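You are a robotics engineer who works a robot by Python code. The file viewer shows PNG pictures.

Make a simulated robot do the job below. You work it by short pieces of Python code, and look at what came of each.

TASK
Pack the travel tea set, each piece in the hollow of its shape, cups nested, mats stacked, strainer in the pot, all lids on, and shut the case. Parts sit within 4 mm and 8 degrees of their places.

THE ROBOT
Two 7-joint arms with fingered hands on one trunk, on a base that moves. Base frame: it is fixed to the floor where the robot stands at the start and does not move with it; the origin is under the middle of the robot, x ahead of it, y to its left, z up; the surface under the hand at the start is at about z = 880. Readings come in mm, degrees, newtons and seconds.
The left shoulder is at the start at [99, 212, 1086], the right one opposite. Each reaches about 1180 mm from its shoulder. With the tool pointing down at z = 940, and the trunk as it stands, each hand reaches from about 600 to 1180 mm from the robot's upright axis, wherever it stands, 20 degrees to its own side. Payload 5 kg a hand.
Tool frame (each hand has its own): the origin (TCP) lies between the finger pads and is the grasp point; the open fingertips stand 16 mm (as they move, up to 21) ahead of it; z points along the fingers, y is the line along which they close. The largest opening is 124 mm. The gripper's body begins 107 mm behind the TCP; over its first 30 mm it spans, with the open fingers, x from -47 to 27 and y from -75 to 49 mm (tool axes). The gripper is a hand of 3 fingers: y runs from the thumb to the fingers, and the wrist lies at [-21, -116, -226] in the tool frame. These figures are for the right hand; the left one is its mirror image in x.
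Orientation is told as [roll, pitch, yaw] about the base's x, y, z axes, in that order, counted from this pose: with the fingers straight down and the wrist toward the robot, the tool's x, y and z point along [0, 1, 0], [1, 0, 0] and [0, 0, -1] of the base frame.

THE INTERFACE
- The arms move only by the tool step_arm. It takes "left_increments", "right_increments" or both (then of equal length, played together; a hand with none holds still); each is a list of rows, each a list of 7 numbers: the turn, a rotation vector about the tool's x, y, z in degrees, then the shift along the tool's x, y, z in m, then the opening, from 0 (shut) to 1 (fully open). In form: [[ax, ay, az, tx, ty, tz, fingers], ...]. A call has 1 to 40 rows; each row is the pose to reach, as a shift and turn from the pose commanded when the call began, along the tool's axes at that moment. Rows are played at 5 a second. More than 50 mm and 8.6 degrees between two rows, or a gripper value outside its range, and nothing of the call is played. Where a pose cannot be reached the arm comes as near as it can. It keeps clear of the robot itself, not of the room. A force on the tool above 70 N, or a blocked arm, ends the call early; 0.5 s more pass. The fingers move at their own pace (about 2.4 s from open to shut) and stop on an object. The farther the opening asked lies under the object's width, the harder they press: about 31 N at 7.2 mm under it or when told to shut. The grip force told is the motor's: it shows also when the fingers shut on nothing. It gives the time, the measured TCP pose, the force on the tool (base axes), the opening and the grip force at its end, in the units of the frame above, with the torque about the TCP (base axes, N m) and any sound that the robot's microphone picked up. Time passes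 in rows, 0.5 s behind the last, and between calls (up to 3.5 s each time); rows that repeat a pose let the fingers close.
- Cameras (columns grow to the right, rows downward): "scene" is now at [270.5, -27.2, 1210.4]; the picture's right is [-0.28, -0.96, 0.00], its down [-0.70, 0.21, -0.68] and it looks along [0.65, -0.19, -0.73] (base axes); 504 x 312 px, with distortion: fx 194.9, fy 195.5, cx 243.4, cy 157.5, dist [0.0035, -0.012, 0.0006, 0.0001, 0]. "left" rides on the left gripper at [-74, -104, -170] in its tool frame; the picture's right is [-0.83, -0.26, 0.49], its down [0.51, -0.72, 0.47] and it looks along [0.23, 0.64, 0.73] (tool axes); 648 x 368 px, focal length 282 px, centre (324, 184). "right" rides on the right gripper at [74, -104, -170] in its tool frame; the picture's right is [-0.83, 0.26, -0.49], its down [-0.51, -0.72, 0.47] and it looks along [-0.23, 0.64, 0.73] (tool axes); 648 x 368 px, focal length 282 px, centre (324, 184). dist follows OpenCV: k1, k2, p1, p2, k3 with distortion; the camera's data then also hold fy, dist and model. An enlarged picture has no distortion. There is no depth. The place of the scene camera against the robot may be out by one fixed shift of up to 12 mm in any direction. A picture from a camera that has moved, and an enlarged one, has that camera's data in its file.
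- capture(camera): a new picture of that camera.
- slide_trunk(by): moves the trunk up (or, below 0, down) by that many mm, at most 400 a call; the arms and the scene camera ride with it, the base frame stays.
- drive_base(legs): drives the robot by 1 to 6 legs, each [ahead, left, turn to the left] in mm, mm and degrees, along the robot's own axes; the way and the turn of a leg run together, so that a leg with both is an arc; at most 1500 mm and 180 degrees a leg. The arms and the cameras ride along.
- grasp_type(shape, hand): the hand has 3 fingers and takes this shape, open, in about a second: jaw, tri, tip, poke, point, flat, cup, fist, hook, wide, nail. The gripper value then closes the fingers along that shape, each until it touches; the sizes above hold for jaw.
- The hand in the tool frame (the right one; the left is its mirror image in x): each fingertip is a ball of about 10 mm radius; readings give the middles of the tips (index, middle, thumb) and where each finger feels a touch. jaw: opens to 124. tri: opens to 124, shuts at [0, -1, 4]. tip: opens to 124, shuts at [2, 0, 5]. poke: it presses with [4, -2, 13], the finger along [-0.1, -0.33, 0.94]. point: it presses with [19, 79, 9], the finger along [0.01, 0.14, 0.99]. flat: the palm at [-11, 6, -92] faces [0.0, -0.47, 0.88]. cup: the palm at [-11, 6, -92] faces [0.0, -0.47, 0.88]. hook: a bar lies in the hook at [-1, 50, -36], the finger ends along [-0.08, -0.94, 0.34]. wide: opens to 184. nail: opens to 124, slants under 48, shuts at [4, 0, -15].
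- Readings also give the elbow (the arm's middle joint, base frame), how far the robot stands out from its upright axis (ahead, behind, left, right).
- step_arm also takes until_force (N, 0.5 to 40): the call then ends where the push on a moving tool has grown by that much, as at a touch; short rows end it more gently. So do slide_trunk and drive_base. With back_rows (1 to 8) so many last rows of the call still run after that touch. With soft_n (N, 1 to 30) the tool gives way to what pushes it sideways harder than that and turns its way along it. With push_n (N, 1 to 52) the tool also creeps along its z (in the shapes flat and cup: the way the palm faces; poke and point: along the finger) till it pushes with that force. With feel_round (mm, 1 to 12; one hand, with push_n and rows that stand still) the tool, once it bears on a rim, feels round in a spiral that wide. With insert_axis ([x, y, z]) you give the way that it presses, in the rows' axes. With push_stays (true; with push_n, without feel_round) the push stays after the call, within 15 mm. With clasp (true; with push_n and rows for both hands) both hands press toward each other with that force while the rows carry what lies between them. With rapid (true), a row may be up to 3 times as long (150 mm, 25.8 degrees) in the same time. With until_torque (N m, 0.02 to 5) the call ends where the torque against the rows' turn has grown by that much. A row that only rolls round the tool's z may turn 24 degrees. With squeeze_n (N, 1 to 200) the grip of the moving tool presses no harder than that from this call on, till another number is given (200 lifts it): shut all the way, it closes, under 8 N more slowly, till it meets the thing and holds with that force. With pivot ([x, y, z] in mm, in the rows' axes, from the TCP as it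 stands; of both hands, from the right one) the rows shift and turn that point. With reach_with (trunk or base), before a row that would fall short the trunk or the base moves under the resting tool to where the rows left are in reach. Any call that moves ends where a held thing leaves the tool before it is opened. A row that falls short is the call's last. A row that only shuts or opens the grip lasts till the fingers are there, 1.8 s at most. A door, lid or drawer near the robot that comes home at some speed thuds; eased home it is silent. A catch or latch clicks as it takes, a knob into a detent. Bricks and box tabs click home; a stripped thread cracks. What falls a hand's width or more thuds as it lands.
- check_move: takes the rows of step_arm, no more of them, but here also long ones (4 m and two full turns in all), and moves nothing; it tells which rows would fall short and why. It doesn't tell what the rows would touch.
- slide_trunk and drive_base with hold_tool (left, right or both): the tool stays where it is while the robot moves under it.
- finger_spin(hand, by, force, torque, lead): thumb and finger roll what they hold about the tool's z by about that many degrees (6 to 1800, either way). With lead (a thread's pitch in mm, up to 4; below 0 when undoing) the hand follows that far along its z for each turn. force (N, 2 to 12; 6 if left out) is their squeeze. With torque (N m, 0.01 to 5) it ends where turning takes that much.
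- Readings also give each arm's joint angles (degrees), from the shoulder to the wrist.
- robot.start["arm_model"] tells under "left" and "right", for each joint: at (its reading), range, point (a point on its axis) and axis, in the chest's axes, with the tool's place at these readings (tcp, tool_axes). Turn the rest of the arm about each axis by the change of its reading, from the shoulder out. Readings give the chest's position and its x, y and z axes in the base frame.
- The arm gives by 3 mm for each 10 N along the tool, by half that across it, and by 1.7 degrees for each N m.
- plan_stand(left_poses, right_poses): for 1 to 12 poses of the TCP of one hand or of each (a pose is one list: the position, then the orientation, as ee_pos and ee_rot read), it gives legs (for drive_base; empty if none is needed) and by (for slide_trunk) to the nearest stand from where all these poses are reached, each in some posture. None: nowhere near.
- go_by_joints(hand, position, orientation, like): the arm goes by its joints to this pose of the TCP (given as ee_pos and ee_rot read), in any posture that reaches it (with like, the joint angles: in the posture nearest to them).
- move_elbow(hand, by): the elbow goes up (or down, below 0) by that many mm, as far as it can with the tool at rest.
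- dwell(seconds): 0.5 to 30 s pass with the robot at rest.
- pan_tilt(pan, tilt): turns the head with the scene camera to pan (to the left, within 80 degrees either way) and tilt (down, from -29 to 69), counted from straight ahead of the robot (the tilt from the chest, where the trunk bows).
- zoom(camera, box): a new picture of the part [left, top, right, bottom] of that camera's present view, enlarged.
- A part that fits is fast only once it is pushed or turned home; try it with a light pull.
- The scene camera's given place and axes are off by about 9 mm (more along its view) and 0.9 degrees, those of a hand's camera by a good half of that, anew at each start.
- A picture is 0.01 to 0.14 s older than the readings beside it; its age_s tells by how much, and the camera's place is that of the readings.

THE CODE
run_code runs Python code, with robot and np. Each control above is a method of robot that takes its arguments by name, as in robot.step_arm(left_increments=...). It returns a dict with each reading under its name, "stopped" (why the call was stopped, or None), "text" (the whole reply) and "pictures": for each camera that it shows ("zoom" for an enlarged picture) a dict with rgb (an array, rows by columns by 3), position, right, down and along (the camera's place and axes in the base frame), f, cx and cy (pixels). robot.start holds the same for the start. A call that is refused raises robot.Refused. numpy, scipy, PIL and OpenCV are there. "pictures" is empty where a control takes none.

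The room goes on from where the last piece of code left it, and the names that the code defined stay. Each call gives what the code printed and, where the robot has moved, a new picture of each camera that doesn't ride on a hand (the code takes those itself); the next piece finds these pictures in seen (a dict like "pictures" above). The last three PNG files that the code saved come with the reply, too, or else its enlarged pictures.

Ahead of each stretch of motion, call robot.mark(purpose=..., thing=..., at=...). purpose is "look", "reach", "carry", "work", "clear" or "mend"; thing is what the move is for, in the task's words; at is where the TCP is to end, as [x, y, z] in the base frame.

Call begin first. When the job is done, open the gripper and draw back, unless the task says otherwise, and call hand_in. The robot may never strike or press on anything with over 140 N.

Request:
begin()

```text
The code runs in /workdir/runs/start0.
time: 0.0
left_ee_pos: [743.6, -73.8, 1149.7]
left_ee_rot: [-0.1, 0.0, 0.0]
left_ft_force: [0.0, 0.2, -0.3]
left_wrist_torque: [0.01, 0.01, 0.0]
left_gripper_width: 123.8
left_grasp_force: 0.0
left_shape: jaw
left_fingertips: [[-9.8, 71.3, 3.4], [16.2, 72.0, 4.6], [0.0, -72.2, 1.8]]
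left_joint angles: [127.5, 14.5, -54.7, 97.9, 55.7, -115.2, 64.6]
left_elbow: [567.7, 300.2, 1118.8]
right_ee_pos: [554.9, -580.9, 1110.0]
right_ee_rot: [0.0, 0.0, 0.0]
right_ft_force: [0.2, -0.1, -0.7]
right_wrist_torque: [0.0, 0.0, 0.01]
right_gripper_width: 123.5
right_grasp_force: 0.1
right_shape: jaw
right_fingertips: [[9.7, 70.0, 3.3], [-15.7, 71.6, 5.2], [0.2, -71.7, 2.7]]
right_joint angles: [40.2, 80.0, 38.9, 111.9, 84.3, -98.2, 15.7]
right_elbow: [131.1, -688.2, 1027.7]
trunk travel left (down, up): [-275.0, 288.0]
robot x, y, heading: [-4.4, -2.9, 0.2]
stands out: [840.0, 297.0, 388.0, 764.0]
chest position: [83.5, -0.2, 1098.5]
chest axes: [[0.8074, 0.0, -0.59], [0.0, 1.0, 0.0], [0.59, 0.0, 0.8074]]
head pan, tilt: [-16.4, 47.0]
at 0 s; pictures: scene
```

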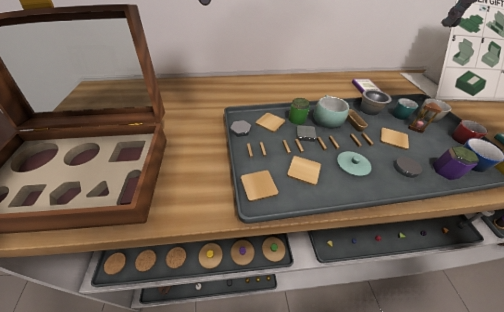

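```python
from PIL import Image
import json
print(robot.start.keys())
print({k:v for k,v in robot.start.items() if k not in('pictures','text')})
p=robot.start['pictures']['scene']
print({k:v for k,v in p.items() if k!='rgb'})
def save(p,name,scale=1):
    im=Image.fromarray(p['rgb'])
    if scale!=1: im=im.resize((int(im.width*scale),int(im.height*scale)),Image.LANCZOS)
    im.save(name)
z=robot.zoom(camera='scene',box=[0,100,180,240])
print(z.keys()); print({k:(v if k!='rgb' else v.shape) for k,v in z['pictures']['zoom'].items()})
save(z['pictures']['zoom'],'a.png')
z=robot.zoom(camera='scene',box=[220,80,380,220]);save(z['pictures']['zoom'],'b.png')
z=robot.zoom(camera='scene',box=[350,70,504,200]);save(z['pictures']['zoom'],'c.png')
```

```text
dict_keys(['stopped', 'text', 'time', 'left_ee_pos', 'left_ee_rot', 'left_ft_force', 'left_wrist_torque', 'left_gripper_width', 'left_grasp_force', 'left_shape', 'left_fingertips', 'left_joint angles', 'left_elbow', 'right_ee_pos', 'right_ee_rot', 'right_ft_force', 'right_wrist_torque', 'right_gripper_width', 'right_grasp_force', 'right_shape', 'right_fingertips', 'right_joint angles', 'right_elbow', 'trunk travel left (down, up)', 'robot x, y, heading', 'stands out', 'chest position', 'chest axes', 'head pan, tilt', 'pictures', 'arm_model'])
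{'stopped': None, 'time': 0.0, 'left_ee_pos': [743.6, -73.8, 1149.7], 'left_ee_rot': [-0.1, 0.0, 0.0], 'left_ft_force': [0.0, 0.2, -0.3], 'left_wrist_torque': [0.01, 0.01, 0.0], 'left_gripper_width': 123.8, 'left_grasp_force': 0.0, 'left_shape': 'jaw', 'left_fingertips': [[-9.8, 71.3, 3.4], [16.2, 72.0, 4.6], [0.0, -72.2, 1.8]], 'left_joint angles': [127.5, 14.5, -54.7, 97.9, 55.7, -115.2, 64.6], 'left_elbow': [567.7, 300.2, 1118.8], 'right_ee_pos': [554.9, -580.9, 1110.0], 'right_ee_rot': [0.0, 0.0, 0.0], 'right_ft_force': [0.2, -0.1, -0.7], 'right_wrist_torque': [0.0, 0.0, 0.01], 'right_gripper_width': 123.5, 'right_grasp_force': 0.1, 'right_shape': 'jaw', 'right_fingertips': [[9.7, 70.0, 3.3], [-15.7, 71.6, 5.2], [0.2, -71.7, 2.7]], 'right_joint angles': [40.2, 80.0, 38.9, 111.9, 84.3, -98.2, 15.7], 'right_elbow': [131.1, -688.2, 1027.7], 'trunk travel left (down, up)': [-275.0, 288.0], 'robot x, y, heading': [-4.4, -2.9, 0.2], 'stands out': [840.0, 297.0, 388.0, 764.0], 'chest position': [83.5, -0.2, 1098.5], 'chest axes': [[0.8074, 0.0, -0.59], [0.0, 1.0, 0.0], [0.59, 0.0, 0.8074]], 'head pan, tilt': [-16.4, 47.0], 'arm_model': {'left': {'at': [127.55, 14.53, -54.71, 97.94, 55.73, -115.17, 64.55], 'range': [[-66.0, 170.0], [-23.0, 147.0], [-147.0, 147.0], [2.0, 144.0], [-164.0, 164.0], [-115.0, 115.0], [-172.0, 172.0]], 'point': [[20.0, 127.9, 0.0], [20.0, 211.7, 0.0], [130.1, 247.7, 84.7], [380.3, 303.4, 303.2], [365.2, 192.9, 397.1], [276.9, -52.5, 546.0], [329.5, -52.5, 530.0]], 'axis': [[0.0, -1.0, 0.0], [-0.6095, 0.0, 0.7928], [-0.7675, -0.2508, -0.59], [0.6124, -0.5592, -0.5588], [0.2939, 0.8172, -0.4957], [-0.2617, -0.43, -0.8641], [-0.957, -0.0003, 0.29]], 'slides': [False, False, False, False, False, False, False], 'tcp': [503.4, -73.8, 432.1], 'tool_axes':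 [[-0.0004, 1.0, -0.0002], [0.8076, 0.0005, 0.5898], [0.5898, 0.0001, -0.8076]]}, 'right': {'at': [40.21, 80.02, 38.87, 111.92, 84.26, -98.21, 15.66], 'range': [[-66.0, 170.0], [-23.0, 147.0], [-147.0, 147.0], [2.0, 144.0], [-164.0, 164.0], [-115.0, 115.0], [-172.0, 172.0]], 'point': [[20.0, -128.0, 0.0], [20.0, -211.7, 0.0], [36.1, -353.1, -19.0], [80.5, -686.8, -28.3], [106.6, -683.4, 115.1], [148.5, -603.2, 401.4], [201.2, -603.2, 385.5]], 'axis': [[0.0, -1.0, 0.0], [-0.7637, 0.0, -0.6456], [0.1119, -0.9849, -0.1323], [-0.9743, -0.1349, 0.1804], [0.1396, 0.2668, 0.9536], [0.0784, -0.963, 0.258], [0.957, 0.0002, -0.2899]], 'slides': [False, False, False, False, False, False, False], 'tcp': [375.0, -581.8, 287.6], 'tool_axes': [[-0.0001, 1.0, 0.0004], [0.8075, -0.0001, 0.5898], [0.5898, 0.0004, -0.8075]]}}}
{'position': array([ 270.5,  -27.2, 1210.4]), 'right': array([-0.2815, -0.9596,  0.    ]), 'down': array([-0.7015,  0.2058, -0.6823]), 'along': array([ 0.6547, -0.1921, -0.7311]), 'f': 194.9, 'cx': 243.4, 'cy': 157.5, 'fy': 195.5, 'dist': array([ 0.0035, -0.012 ,  0.0006,  0.0001,  0.    ]), 'model': 'radial', 'age_s': 0.023}
dict_keys(['stopped', 'text', '2.16 times; it has an f, cx and cy of its own', 'pictures'])
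{'position': array([ 270.5,  -27.2, 1210.4]), 'right': array([-0.2815, -0.9596,  0.    ]), 'down': array([-0.7015,  0.2058, -0.6823]), 'along': array([ 0.6547, -0.1921, -0.7311]), 'f': 421.7, 'cx': 593.5, 'cy': 128.5, 'age_s': 0.023, 'rgb': (313, 504, 3)}
at 0 s; pictures: a.png, b.png, c.png
```

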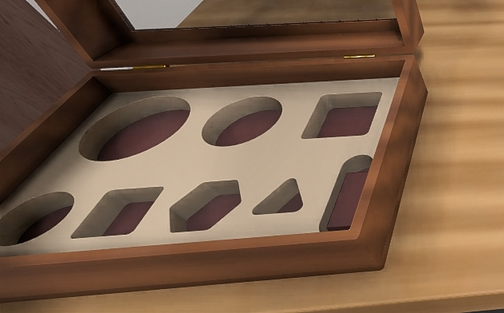

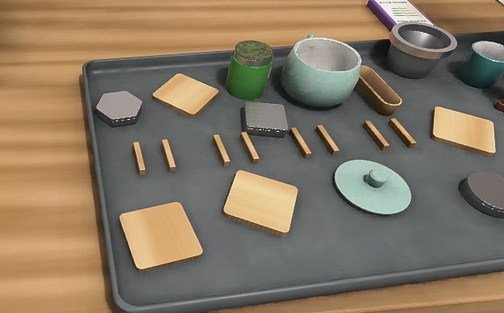

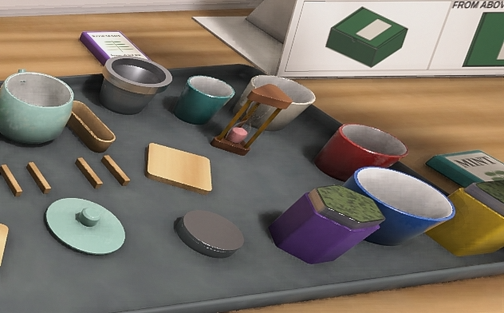

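```python
for c in ('left','right'):
    r=robot.capture(camera=c); p=r['pictures'][c]
    print({k:v for k,v in p.items() if k!='rgb'})
    save(p,c+'.png',1.6)
    globals()['P0'+c]=p
P0scene=robot.capture(camera='scene')['pictures']['scene']
save(P0scene,'s.png',2.5)
```

```text
{'position': array([ 641. , -147.1, 1320.4]), 'right': array([-0.2609, -0.831 , -0.4914]), 'down': array([-0.7222,  0.5058, -0.472 ]), 'along': array([ 0.6407,  0.2318, -0.7319]), 'f': 281.9, 'cx': 324.0, 'cy': 184.0, 'age_s': 0.024}
{'position': array([ 452.1, -507.4, 1279.9]), 'right': array([ 0.2622, -0.8303,  0.4917]), 'down': array([-0.7209, -0.5072, -0.4721]), 'along': array([ 0.6414, -0.2307, -0.7316]), 'f': 281.9, 'cx': 324.0, 'cy': 184.0, 'age_s': 0.044}
at 0 s; pictures: left.png, right.png, s.png
```

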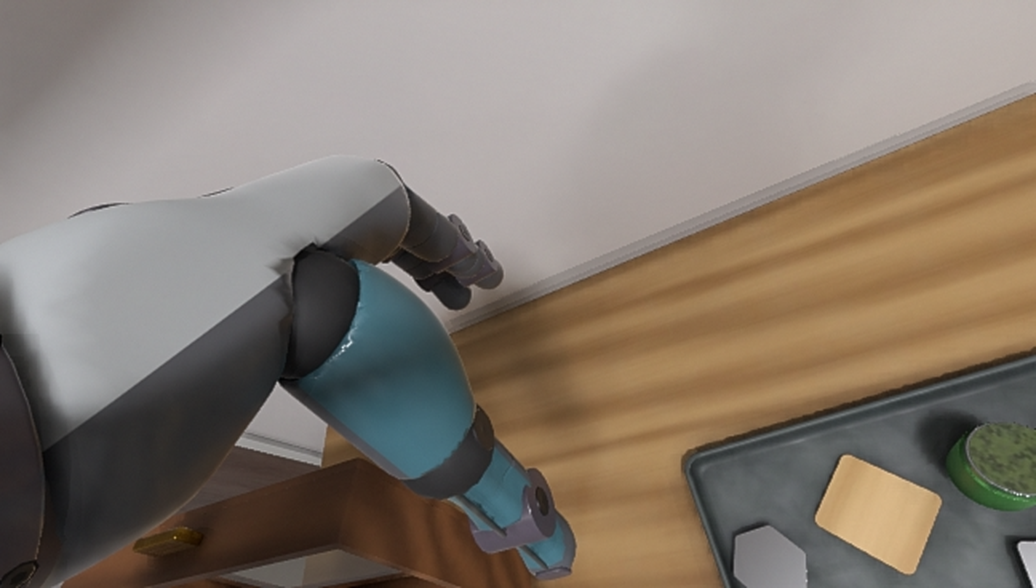

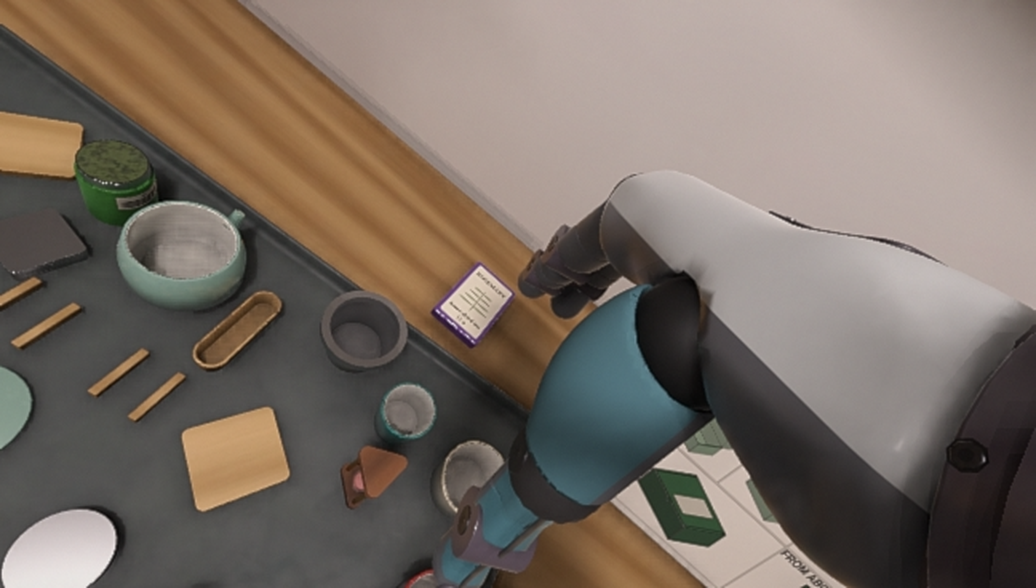

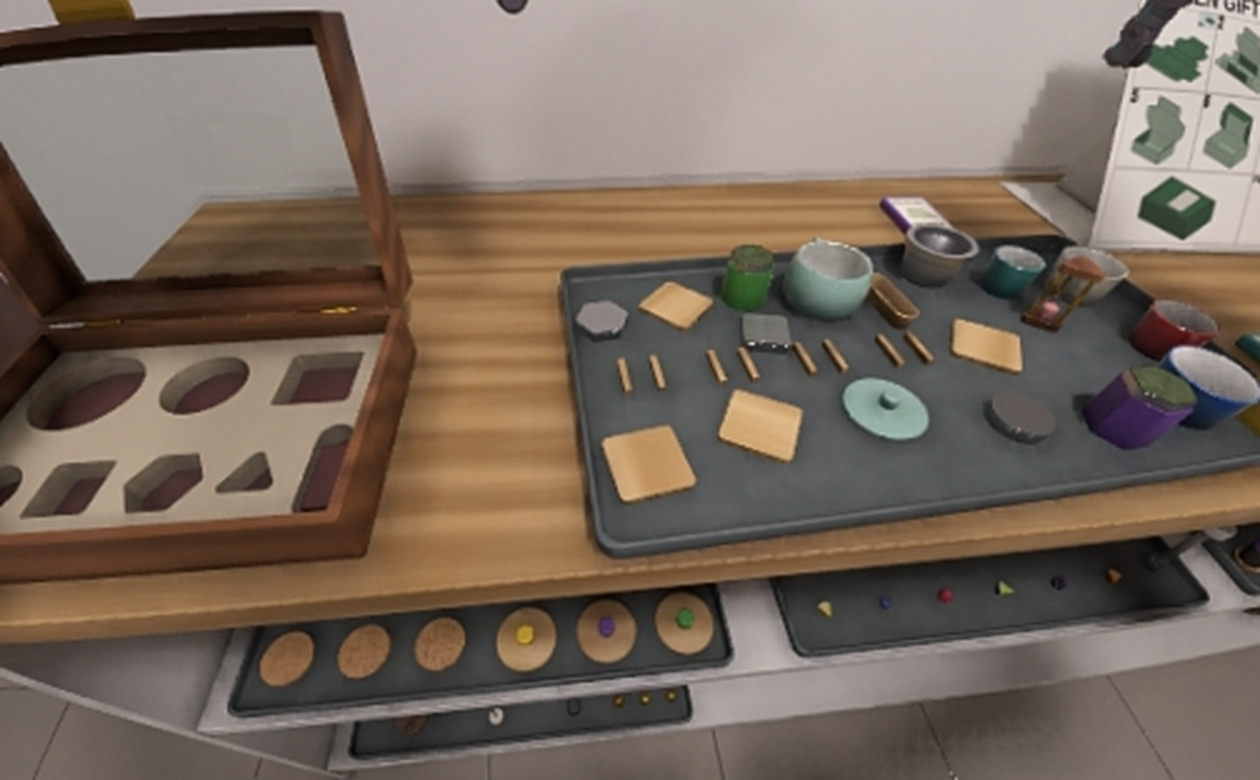

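```python
import cv2
def ray(p,u,v):
    f=p['f']; fy=p.get('fy',f)
    x=(u-p['cx'])/f; y=(v-p['cy'])/fy
    if 'dist' in p and p['dist'] is not None:
        K=np.array([[f,0,p['cx']],[0,fy,p['cy']],[0,0,1.]])
        x,y=cv2.undistortPoints(np.array([[[u,v]]],float),K,np.array(p['dist'],float))[0,0]
    d=np.array(p['along'])+x*np.array(p['right'])+y*np.array(p['down'])
    return np.array(p['position'],float),d/np.linalg.norm(d)
def onz(p,u,v,z):
    o,d=ray(p,u,v); return o+d*(z-o[2])/d[2]
def proj(p,X):
    X=np.asarray(X,float); q=X-p['position']
    a=q@p['along']; x=q@p['right']/a; y=q@p['down']/a
    if 'dist' in p and p['dist'] is not None:
        k1,k2,p1,p2,k3=p['dist']; r2=x*x+y*y; c=1+k1*r2+k2*r2*r2+k3*r2**3
        x,y=x*c+2*p1*x*y+p2*(r2+2*x*x), y*c+p1*(r2+2*y*y)+2*p2*x*y
    return np.stack([p['cx']+p['f']*x,p['cy']+p.get('fy',p['f'])*y],-1)
def zm(cam,box):
    return robot.zoom(camera=cam,box=[float(b) for b in box])['pictures']['zoom']
def zat(cam,base,X,half):
    u,v=proj(base,X); H,W=base['rgb'].shape[:2]
    hw=half; hh=half*H/W
    u=min(max(u,hw),W-hw); v=min(max(v,hh),H-hh)
    return zm(cam,[u-hw,v-hh,u+hw,v+hh])
def tile(ps,name,cols=2,scale=1):
    ims=[Image.fromarray(p['rgb'] if isinstance(p,dict) else p) for p in ps]
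    ims=[im.resize((int(im.width*scale),int(im.height*scale)),Image.LANCZOS) for im in ims]
    w=max(i.width for i in ims); h=max(i.height for i in ims); rows=(len(ims)+cols-1)//cols
    o=Image.new('RGB',(w*cols,h*rows))
    for k,im in enumerate(ims): o.paste(im,((k%cols)*w,(k//cols)*h))
    o.save(name)
Z=[zm('scene',b) for b in ([220,100,304,152],[280,85,364,137],[340,80,424,132],[400,85,484,137],[230,150,314,202],[310,130,394,182],[380,130,464,182],[420,120,504,172])]
tile(Z[:4],'a.png',2,1.3); tile(Z[4:],'b.png',2,1.3)
for (u,v) in [(225,108),(240,222),(425,95),(146,221),(166,140),(258,185)]:
    print(u,v,onz(P0scene,u,v,880).round())
```

```text
225 108 [ 779. -118.  880.]
240 222 [419. -64. 880.]
425 95 [ 670. -778.  880.]
146 221 [467.  96. 880.]
166 140 [680.  57. 880.]
258 185 [ 484. -121.  880.]
at 0 s; pictures: a.png, b.png
```

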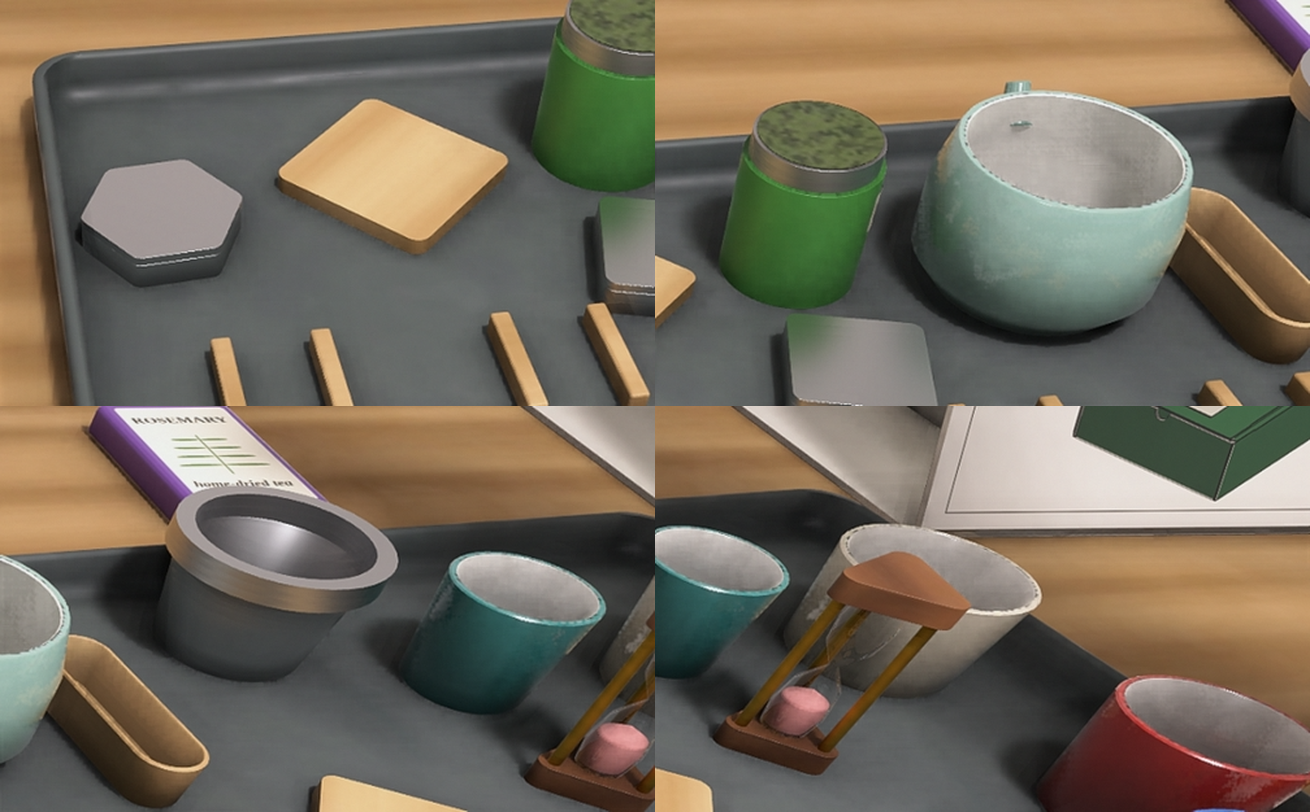

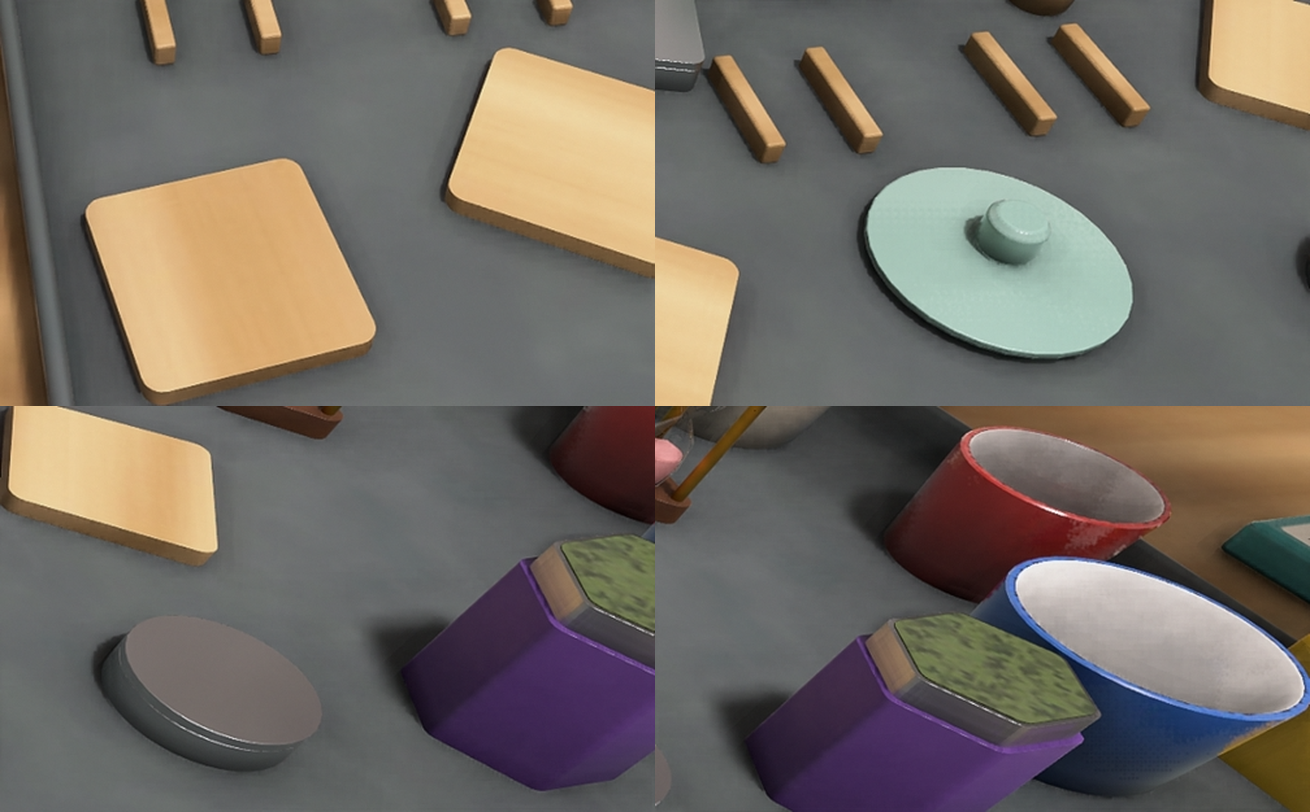

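```python
Z0=Z
def grid(base,boxes): return [zm('scene',b) for b in boxes]
# keep a full set of sharp tiles of this head pose
def fullzoom(cam,nx=6,ny=6,rng=None):
    base=robot.capture(camera=cam)['pictures'][cam]
    H,W=base['rgb'].shape[:2]
    out=[]
    w=W/nx; h=H/ny
    for j in range(ny):
        for i in range(nx):
            if rng is not None and not rng(i,j): continue
            out.append(zm(cam,[i*w,j*h,(i+1)*w,(j+1)*h]))
    return base,out
import time
t=time.time()
S0=fullzoom('scene',6,6,lambda i,j:j<=4)
print(time.time()-t)
t=time.time()
R0=fullzoom('right',4,4,lambda i,j:i<=2)
L0=fullzoom('left',4,4,lambda i,j:j>=2)
print(time.time()-t)
robot.mark(purpose='look',thing='tea set on the tray',at=[554.9,-580.9,1110])
r=robot.pan_tilt(pan=-50,tilt=42)
print(r['text'])
```

```text
16.5067036151886
12.342432022094727
time: 1.4
left_ee_pos: [743.6, -73.8, 1149.7]
left_ee_rot: [-0.1, 0.0, 0.0]
left_ft_force: [-0.8, -0.3, -0.8]
left_wrist_torque: [0.01, -0.03, -0.01]
left_gripper_width: 123.8
left_grasp_force: 0.1
left_shape: jaw
left_fingertips: [[-9.8, 71.3, 3.4], [16.2, 72.0, 4.6], [0.0, -72.2, 1.8]]
left_joint angles: [127.6, 14.5, -54.7, 97.9, 55.7, -115.2, 64.5]
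left_elbow: [567.7, 300.2, 1118.8]
right_ee_pos: [554.9, -580.9, 1110.0]
right_ee_rot: [0.0, 0.0, 0.0]
right_ft_force: [0.3, -1.2, 0.2]
right_wrist_torque: [0.0, 0.02, -0.03]
right_gripper_width: 123.8
right_grasp_force: 0.0
right_shape: jaw
right_fingertips: [[9.7, 70.0, 3.3], [-15.7, 71.6, 5.2], [0.2, -71.7, 2.7]]
right_joint angles: [40.2, 80.0, 38.9, 111.9, 84.3, -98.2, 15.7]
right_elbow: [131.1, -688.2, 1027.7]
trunk travel left (down, up): [-275.0, 288.0]
robot x, y, heading: [-4.4, -2.9, 0.2]
stands out: [840.0, 297.0, 388.0, 764.0]
chest position: [83.5, -0.2, 1098.5]
chest axes: [[0.8074, 0.0, -0.59], [0.0, 1.0, 0.0], [0.59, 0.0, 0.8074]]
head pan, tilt: [-50.0, 42.1]
at 1 s; pictures: scene, 066_zoom.png, 067_zoom.png, 068_zoom.png
```

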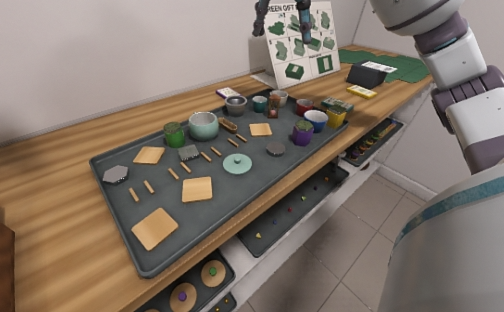

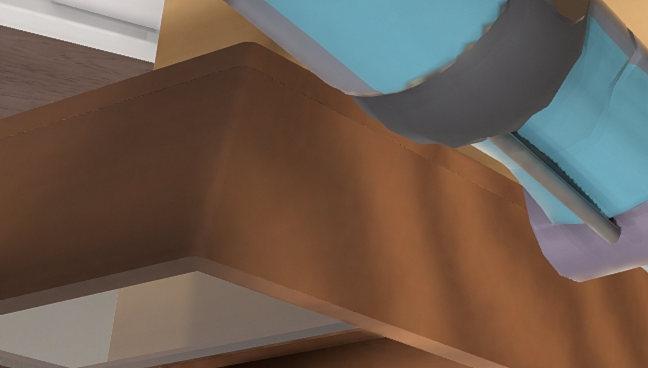

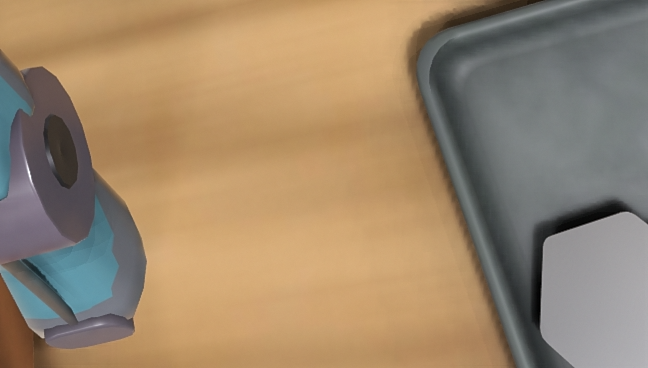

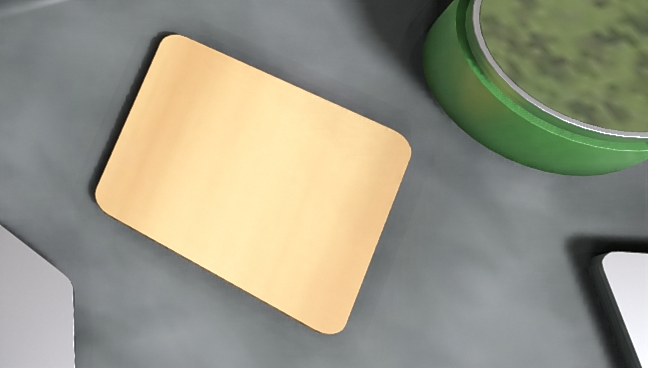

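```python
S1=fullzoom('scene',6,6,lambda i,j:1<=j<=4 and 1<=i<=4 and i+j<=6)
Z=[zm('scene',b) for b in ([285,95,369,147],[245,80,329,132],[200,85,284,137],[255,115,339,167])]
Z1=Z
tile(Z,'a.png',2,1.3)
robot.mark(purpose='look',thing='case',at=[554.9,-580.9,1110])
r=robot.pan_tilt(pan=38,tilt=42)
S2=fullzoom('scene',6,6,lambda i,j:1<=i<=4 and j<=4)
save(S2[0],'b.png',2.5)
print(S2[0]['position'],S1[0]['position'])
```

```text
[ 258.2   62.7 1219. ] [ 243.3  -78.2 1218.9]
at 3 s; pictures: scene, a.png, b.png
```

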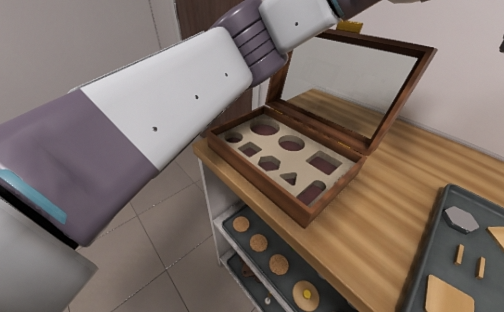

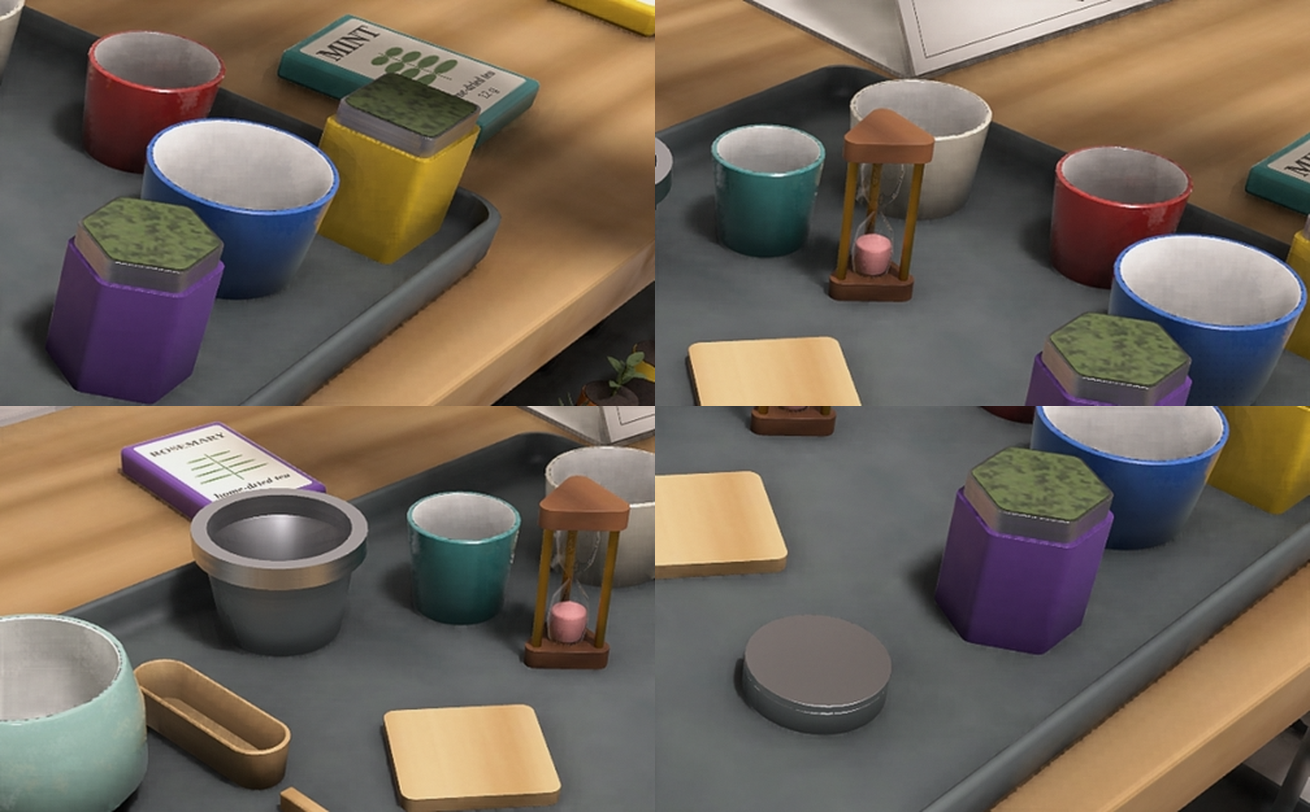

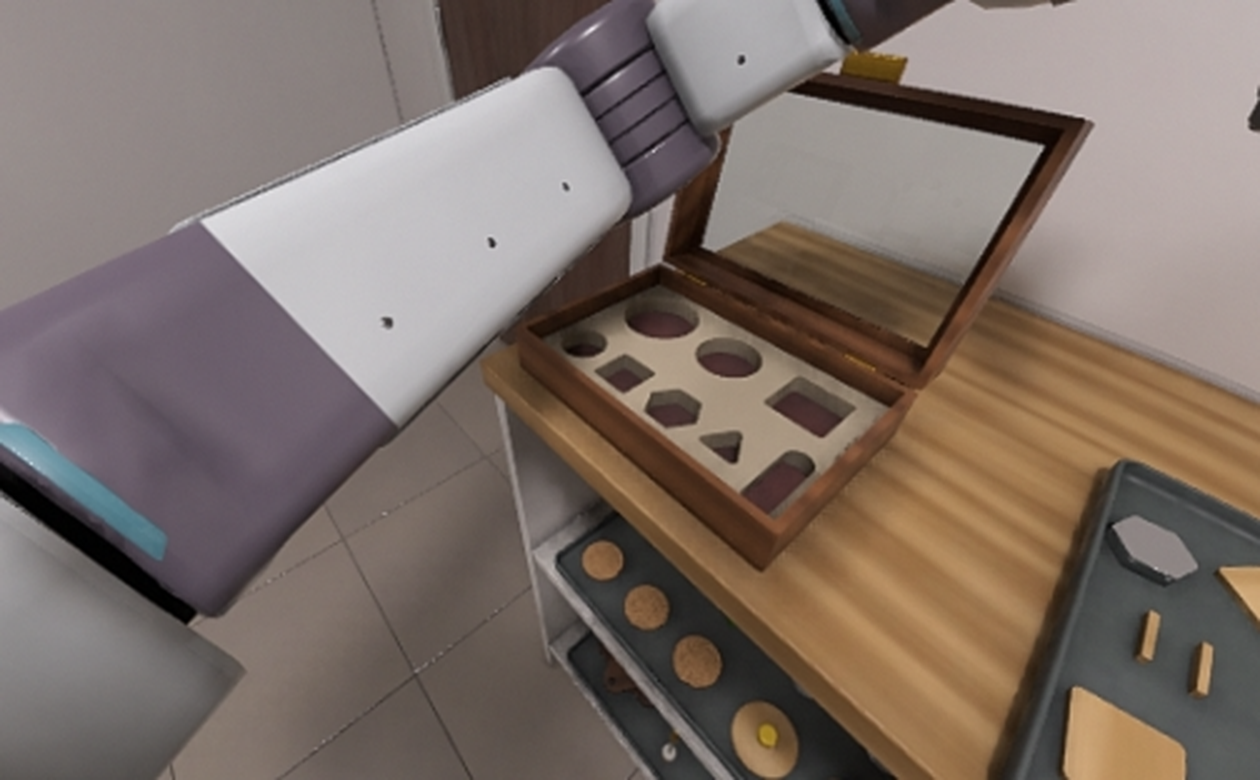

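```python
from PIL import ImageDraw
def ortho(ps,z,xr,yr,res=1.0,gridstep=50,ret=False):
    # image: up = +x, left = +y
    xs=np.arange(xr[1],xr[0],-res); ys=np.arange(yr[1],yr[0],-res)
    Y,X=np.meshgrid(ys,xs)
    Pn=np.stack([X,Y,np.full_like(X,z)],-1).reshape(-1,3)
    out=np.zeros((len(xs),len(ys),3),np.uint8)
    for p in ps:
        uv=proj(p,Pn).astype(np.float32).reshape(len(xs),len(ys),2)
        a=((Pn-p['position'])@p['along']).reshape(len(xs),len(ys))
        H,W=p['rgb'].shape[:2]
        m=(a>0)&(uv[...,0]>=-0.5)&(uv[...,0]<=W-0.5)&(uv[...,1]>=-.5)&(uv[...,1]<=H-0.5)
        if not m.any(): continue
        w=cv2.remap(p['rgb'],uv[...,0],uv[...,1],cv2.INTER_CUBIC,borderMode=cv2.BORDER_REPLICATE)
        out[m]=w[m]
    im=Image.fromarray(out)
    if gridstep:
        d=ImageDraw.Draw(im,'RGBA')
        for x in np.arange(np.ceil(xr[0]/gridstep)*gridstep,xr[1],gridstep):
            v=(xr[1]-x)/res; d.line([(0,v),(im.width,v)],fill=(0,255,255,60)); d.text((2,v),'%d'%x,fill=(255,255,0,255))
        for y in np.arange(np.ceil(yr[0]/gridstep)*gridstep,yr[1],gridstep):
            u=(yr[1]-y)/res; d.line([(u,0),(u,im.height)],fill=(0,255,255,60)); d.text((u+2,2),'%d'%y,fill=(255,255,0,255))
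    return im
ortho([S0[0]]+S0[1],884,(380,850),(-850,-30),0.6).save('a.png')
ortho([R0[0]]+R0[1],884,(380,850),(-850,-30),0.6).save('b.png')
ortho([S2[0]]+S2[1],910,(400,800),(0,560),0.5).save('c.png')
```

```text
at 3 s; pictures: a.png, b.png, c.png
```

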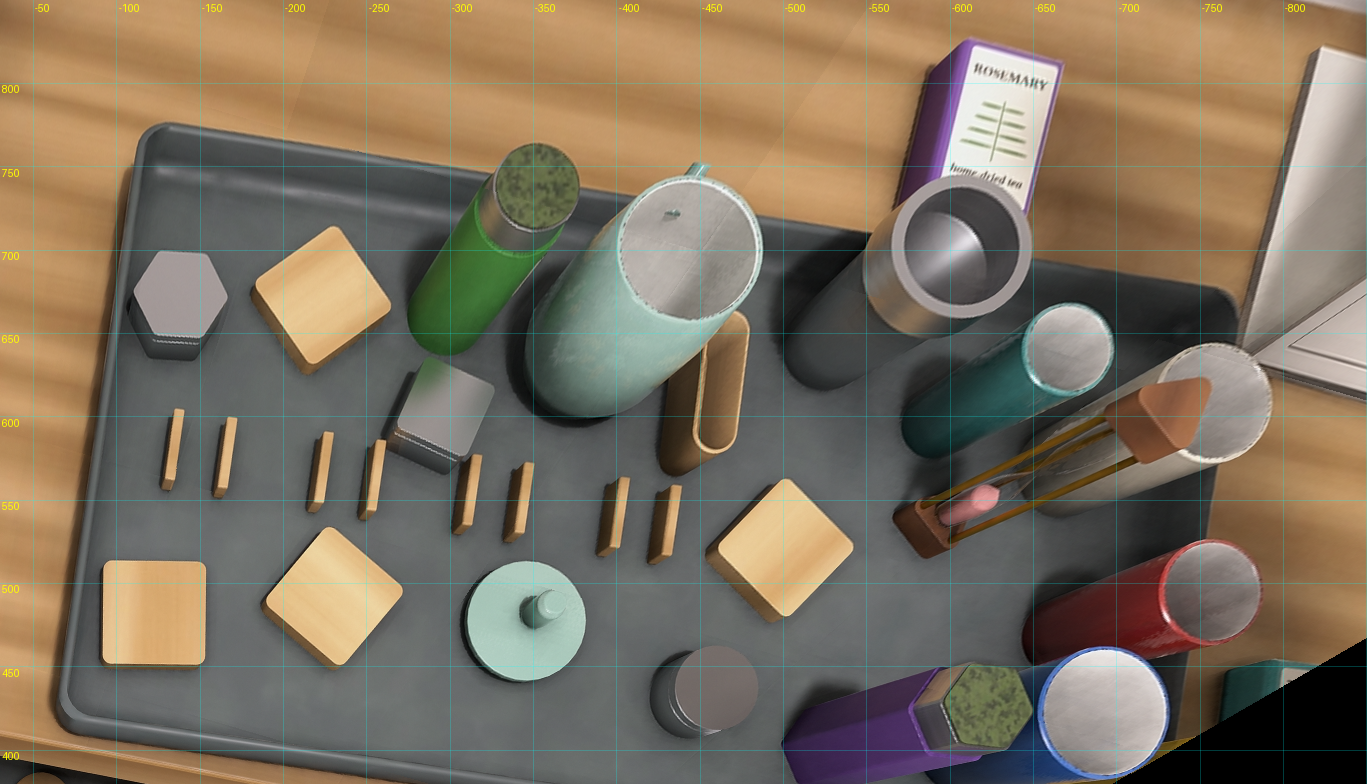

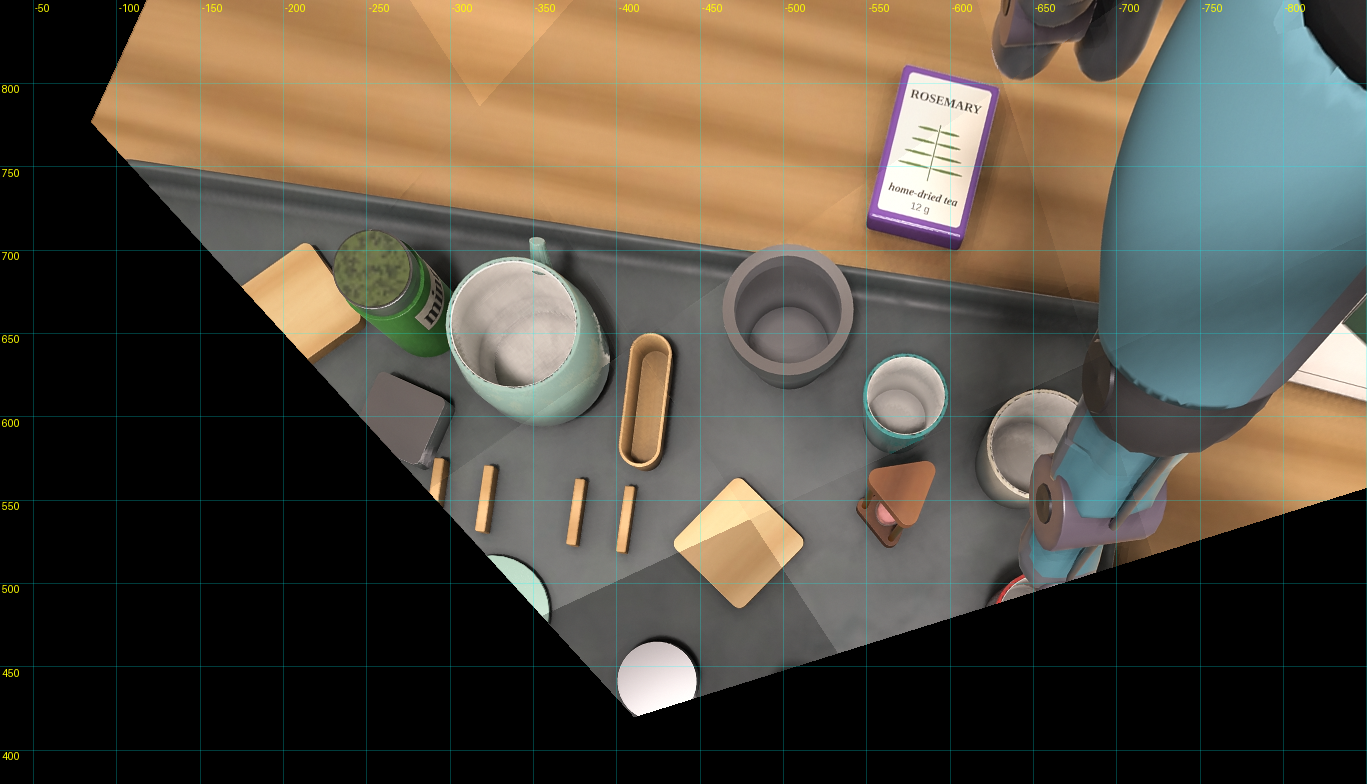

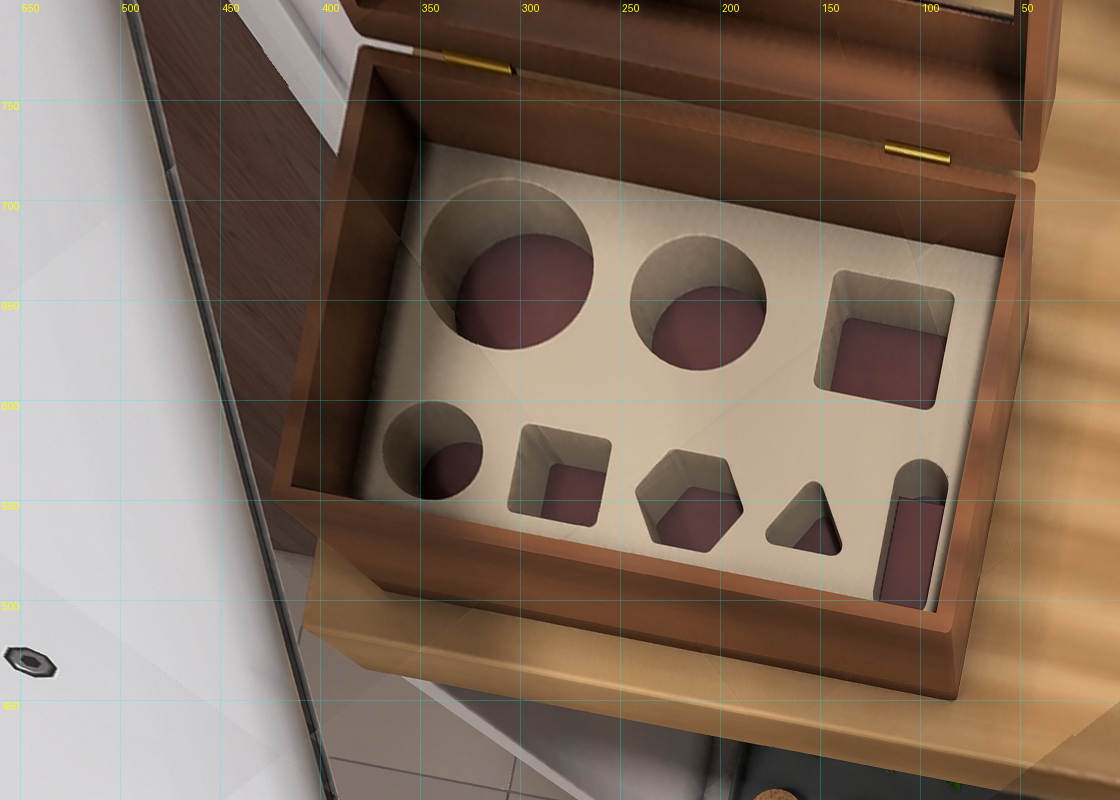

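```python
from scipy.spatial.transform import Rotation as Rot
R_DOWN=np.array([[0,1,0],[1,0,0],[0,0,-1.]]).T
def rpy2R(r): return Rot.from_euler('xyz',r,degrees=True).as_matrix()@R_DOWN
def R2rpy(R): return Rot.from_matrix(R@R_DOWN.T).as_euler('xyz',degrees=True)
tray=[[480,-120,900],[670,-135,900],[660,-290,920],[640,-360,920],[640,-510,920],[570,-650,920],[480,-650,920],[400,-610,920],[370,-680,920],[400,-520,920],[440,-430,900]]
case=[[670,310,940],[650,210,940],[630,120,940],[575,345,940],[565,280,940],[550,215,940],[540,155,940],[530,105,940]]
for name,kw in [('R tray',dict(right_poses=[p+[0,0,0] for p in tray])),('R case',dict(right_poses=[p+[0,0,0] for p in case])),('R case 30',dict(right_poses=[p+[0,0,30] for p in case])),('R case -11',dict(right_poses=[p+[0,0,-11] for p in case])),('R case 79',dict(right_poses=[p+[0,0,79] for p in case])),
                ('L tray',dict(left_poses=[p+[0,0,0] for p in tray])),('L tray -40',dict(left_poses=[p+[0,0,-40] for p in tray])),('L case',dict(left_poses=[p+[0,0,-11] for p in case])),
                ('R all',dict(right_poses=[p+[0,0,0] for p in tray[::2]]+[p+[0,0,-11] for p in case[::2]+case[3:4]]))]:
    t=time.time()
    try:
        r=robot.plan_stand(**kw); print(name,r['text'],round(time.time()-t,1))
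    except Exception as e: print(name,'ERR',e)
```

```text
R tray legs: [[-75.0, 0.0, 0.0]]
by: 100.0 0.4
R case legs: []
by: 200.0 0.4
R case 30 legs: []
by: 200.0 0.4
R case -11 legs: []
by: 200.0 0.3
R case 79 legs: []
by: 100.0 0.4
L tray legs: [[-150.0, -300.0, 0.0]]
by: 0.0 0.4
L tray -40 legs: [[-75.0, -225.0, 0.0]]
by: 0.0 0.4
L case legs: []
by: -100.0 0.4
R all legs: [[-75.0, 75.0, 0.0]]
by: 200.0 0.5
at 3 s; pictures: scene
```

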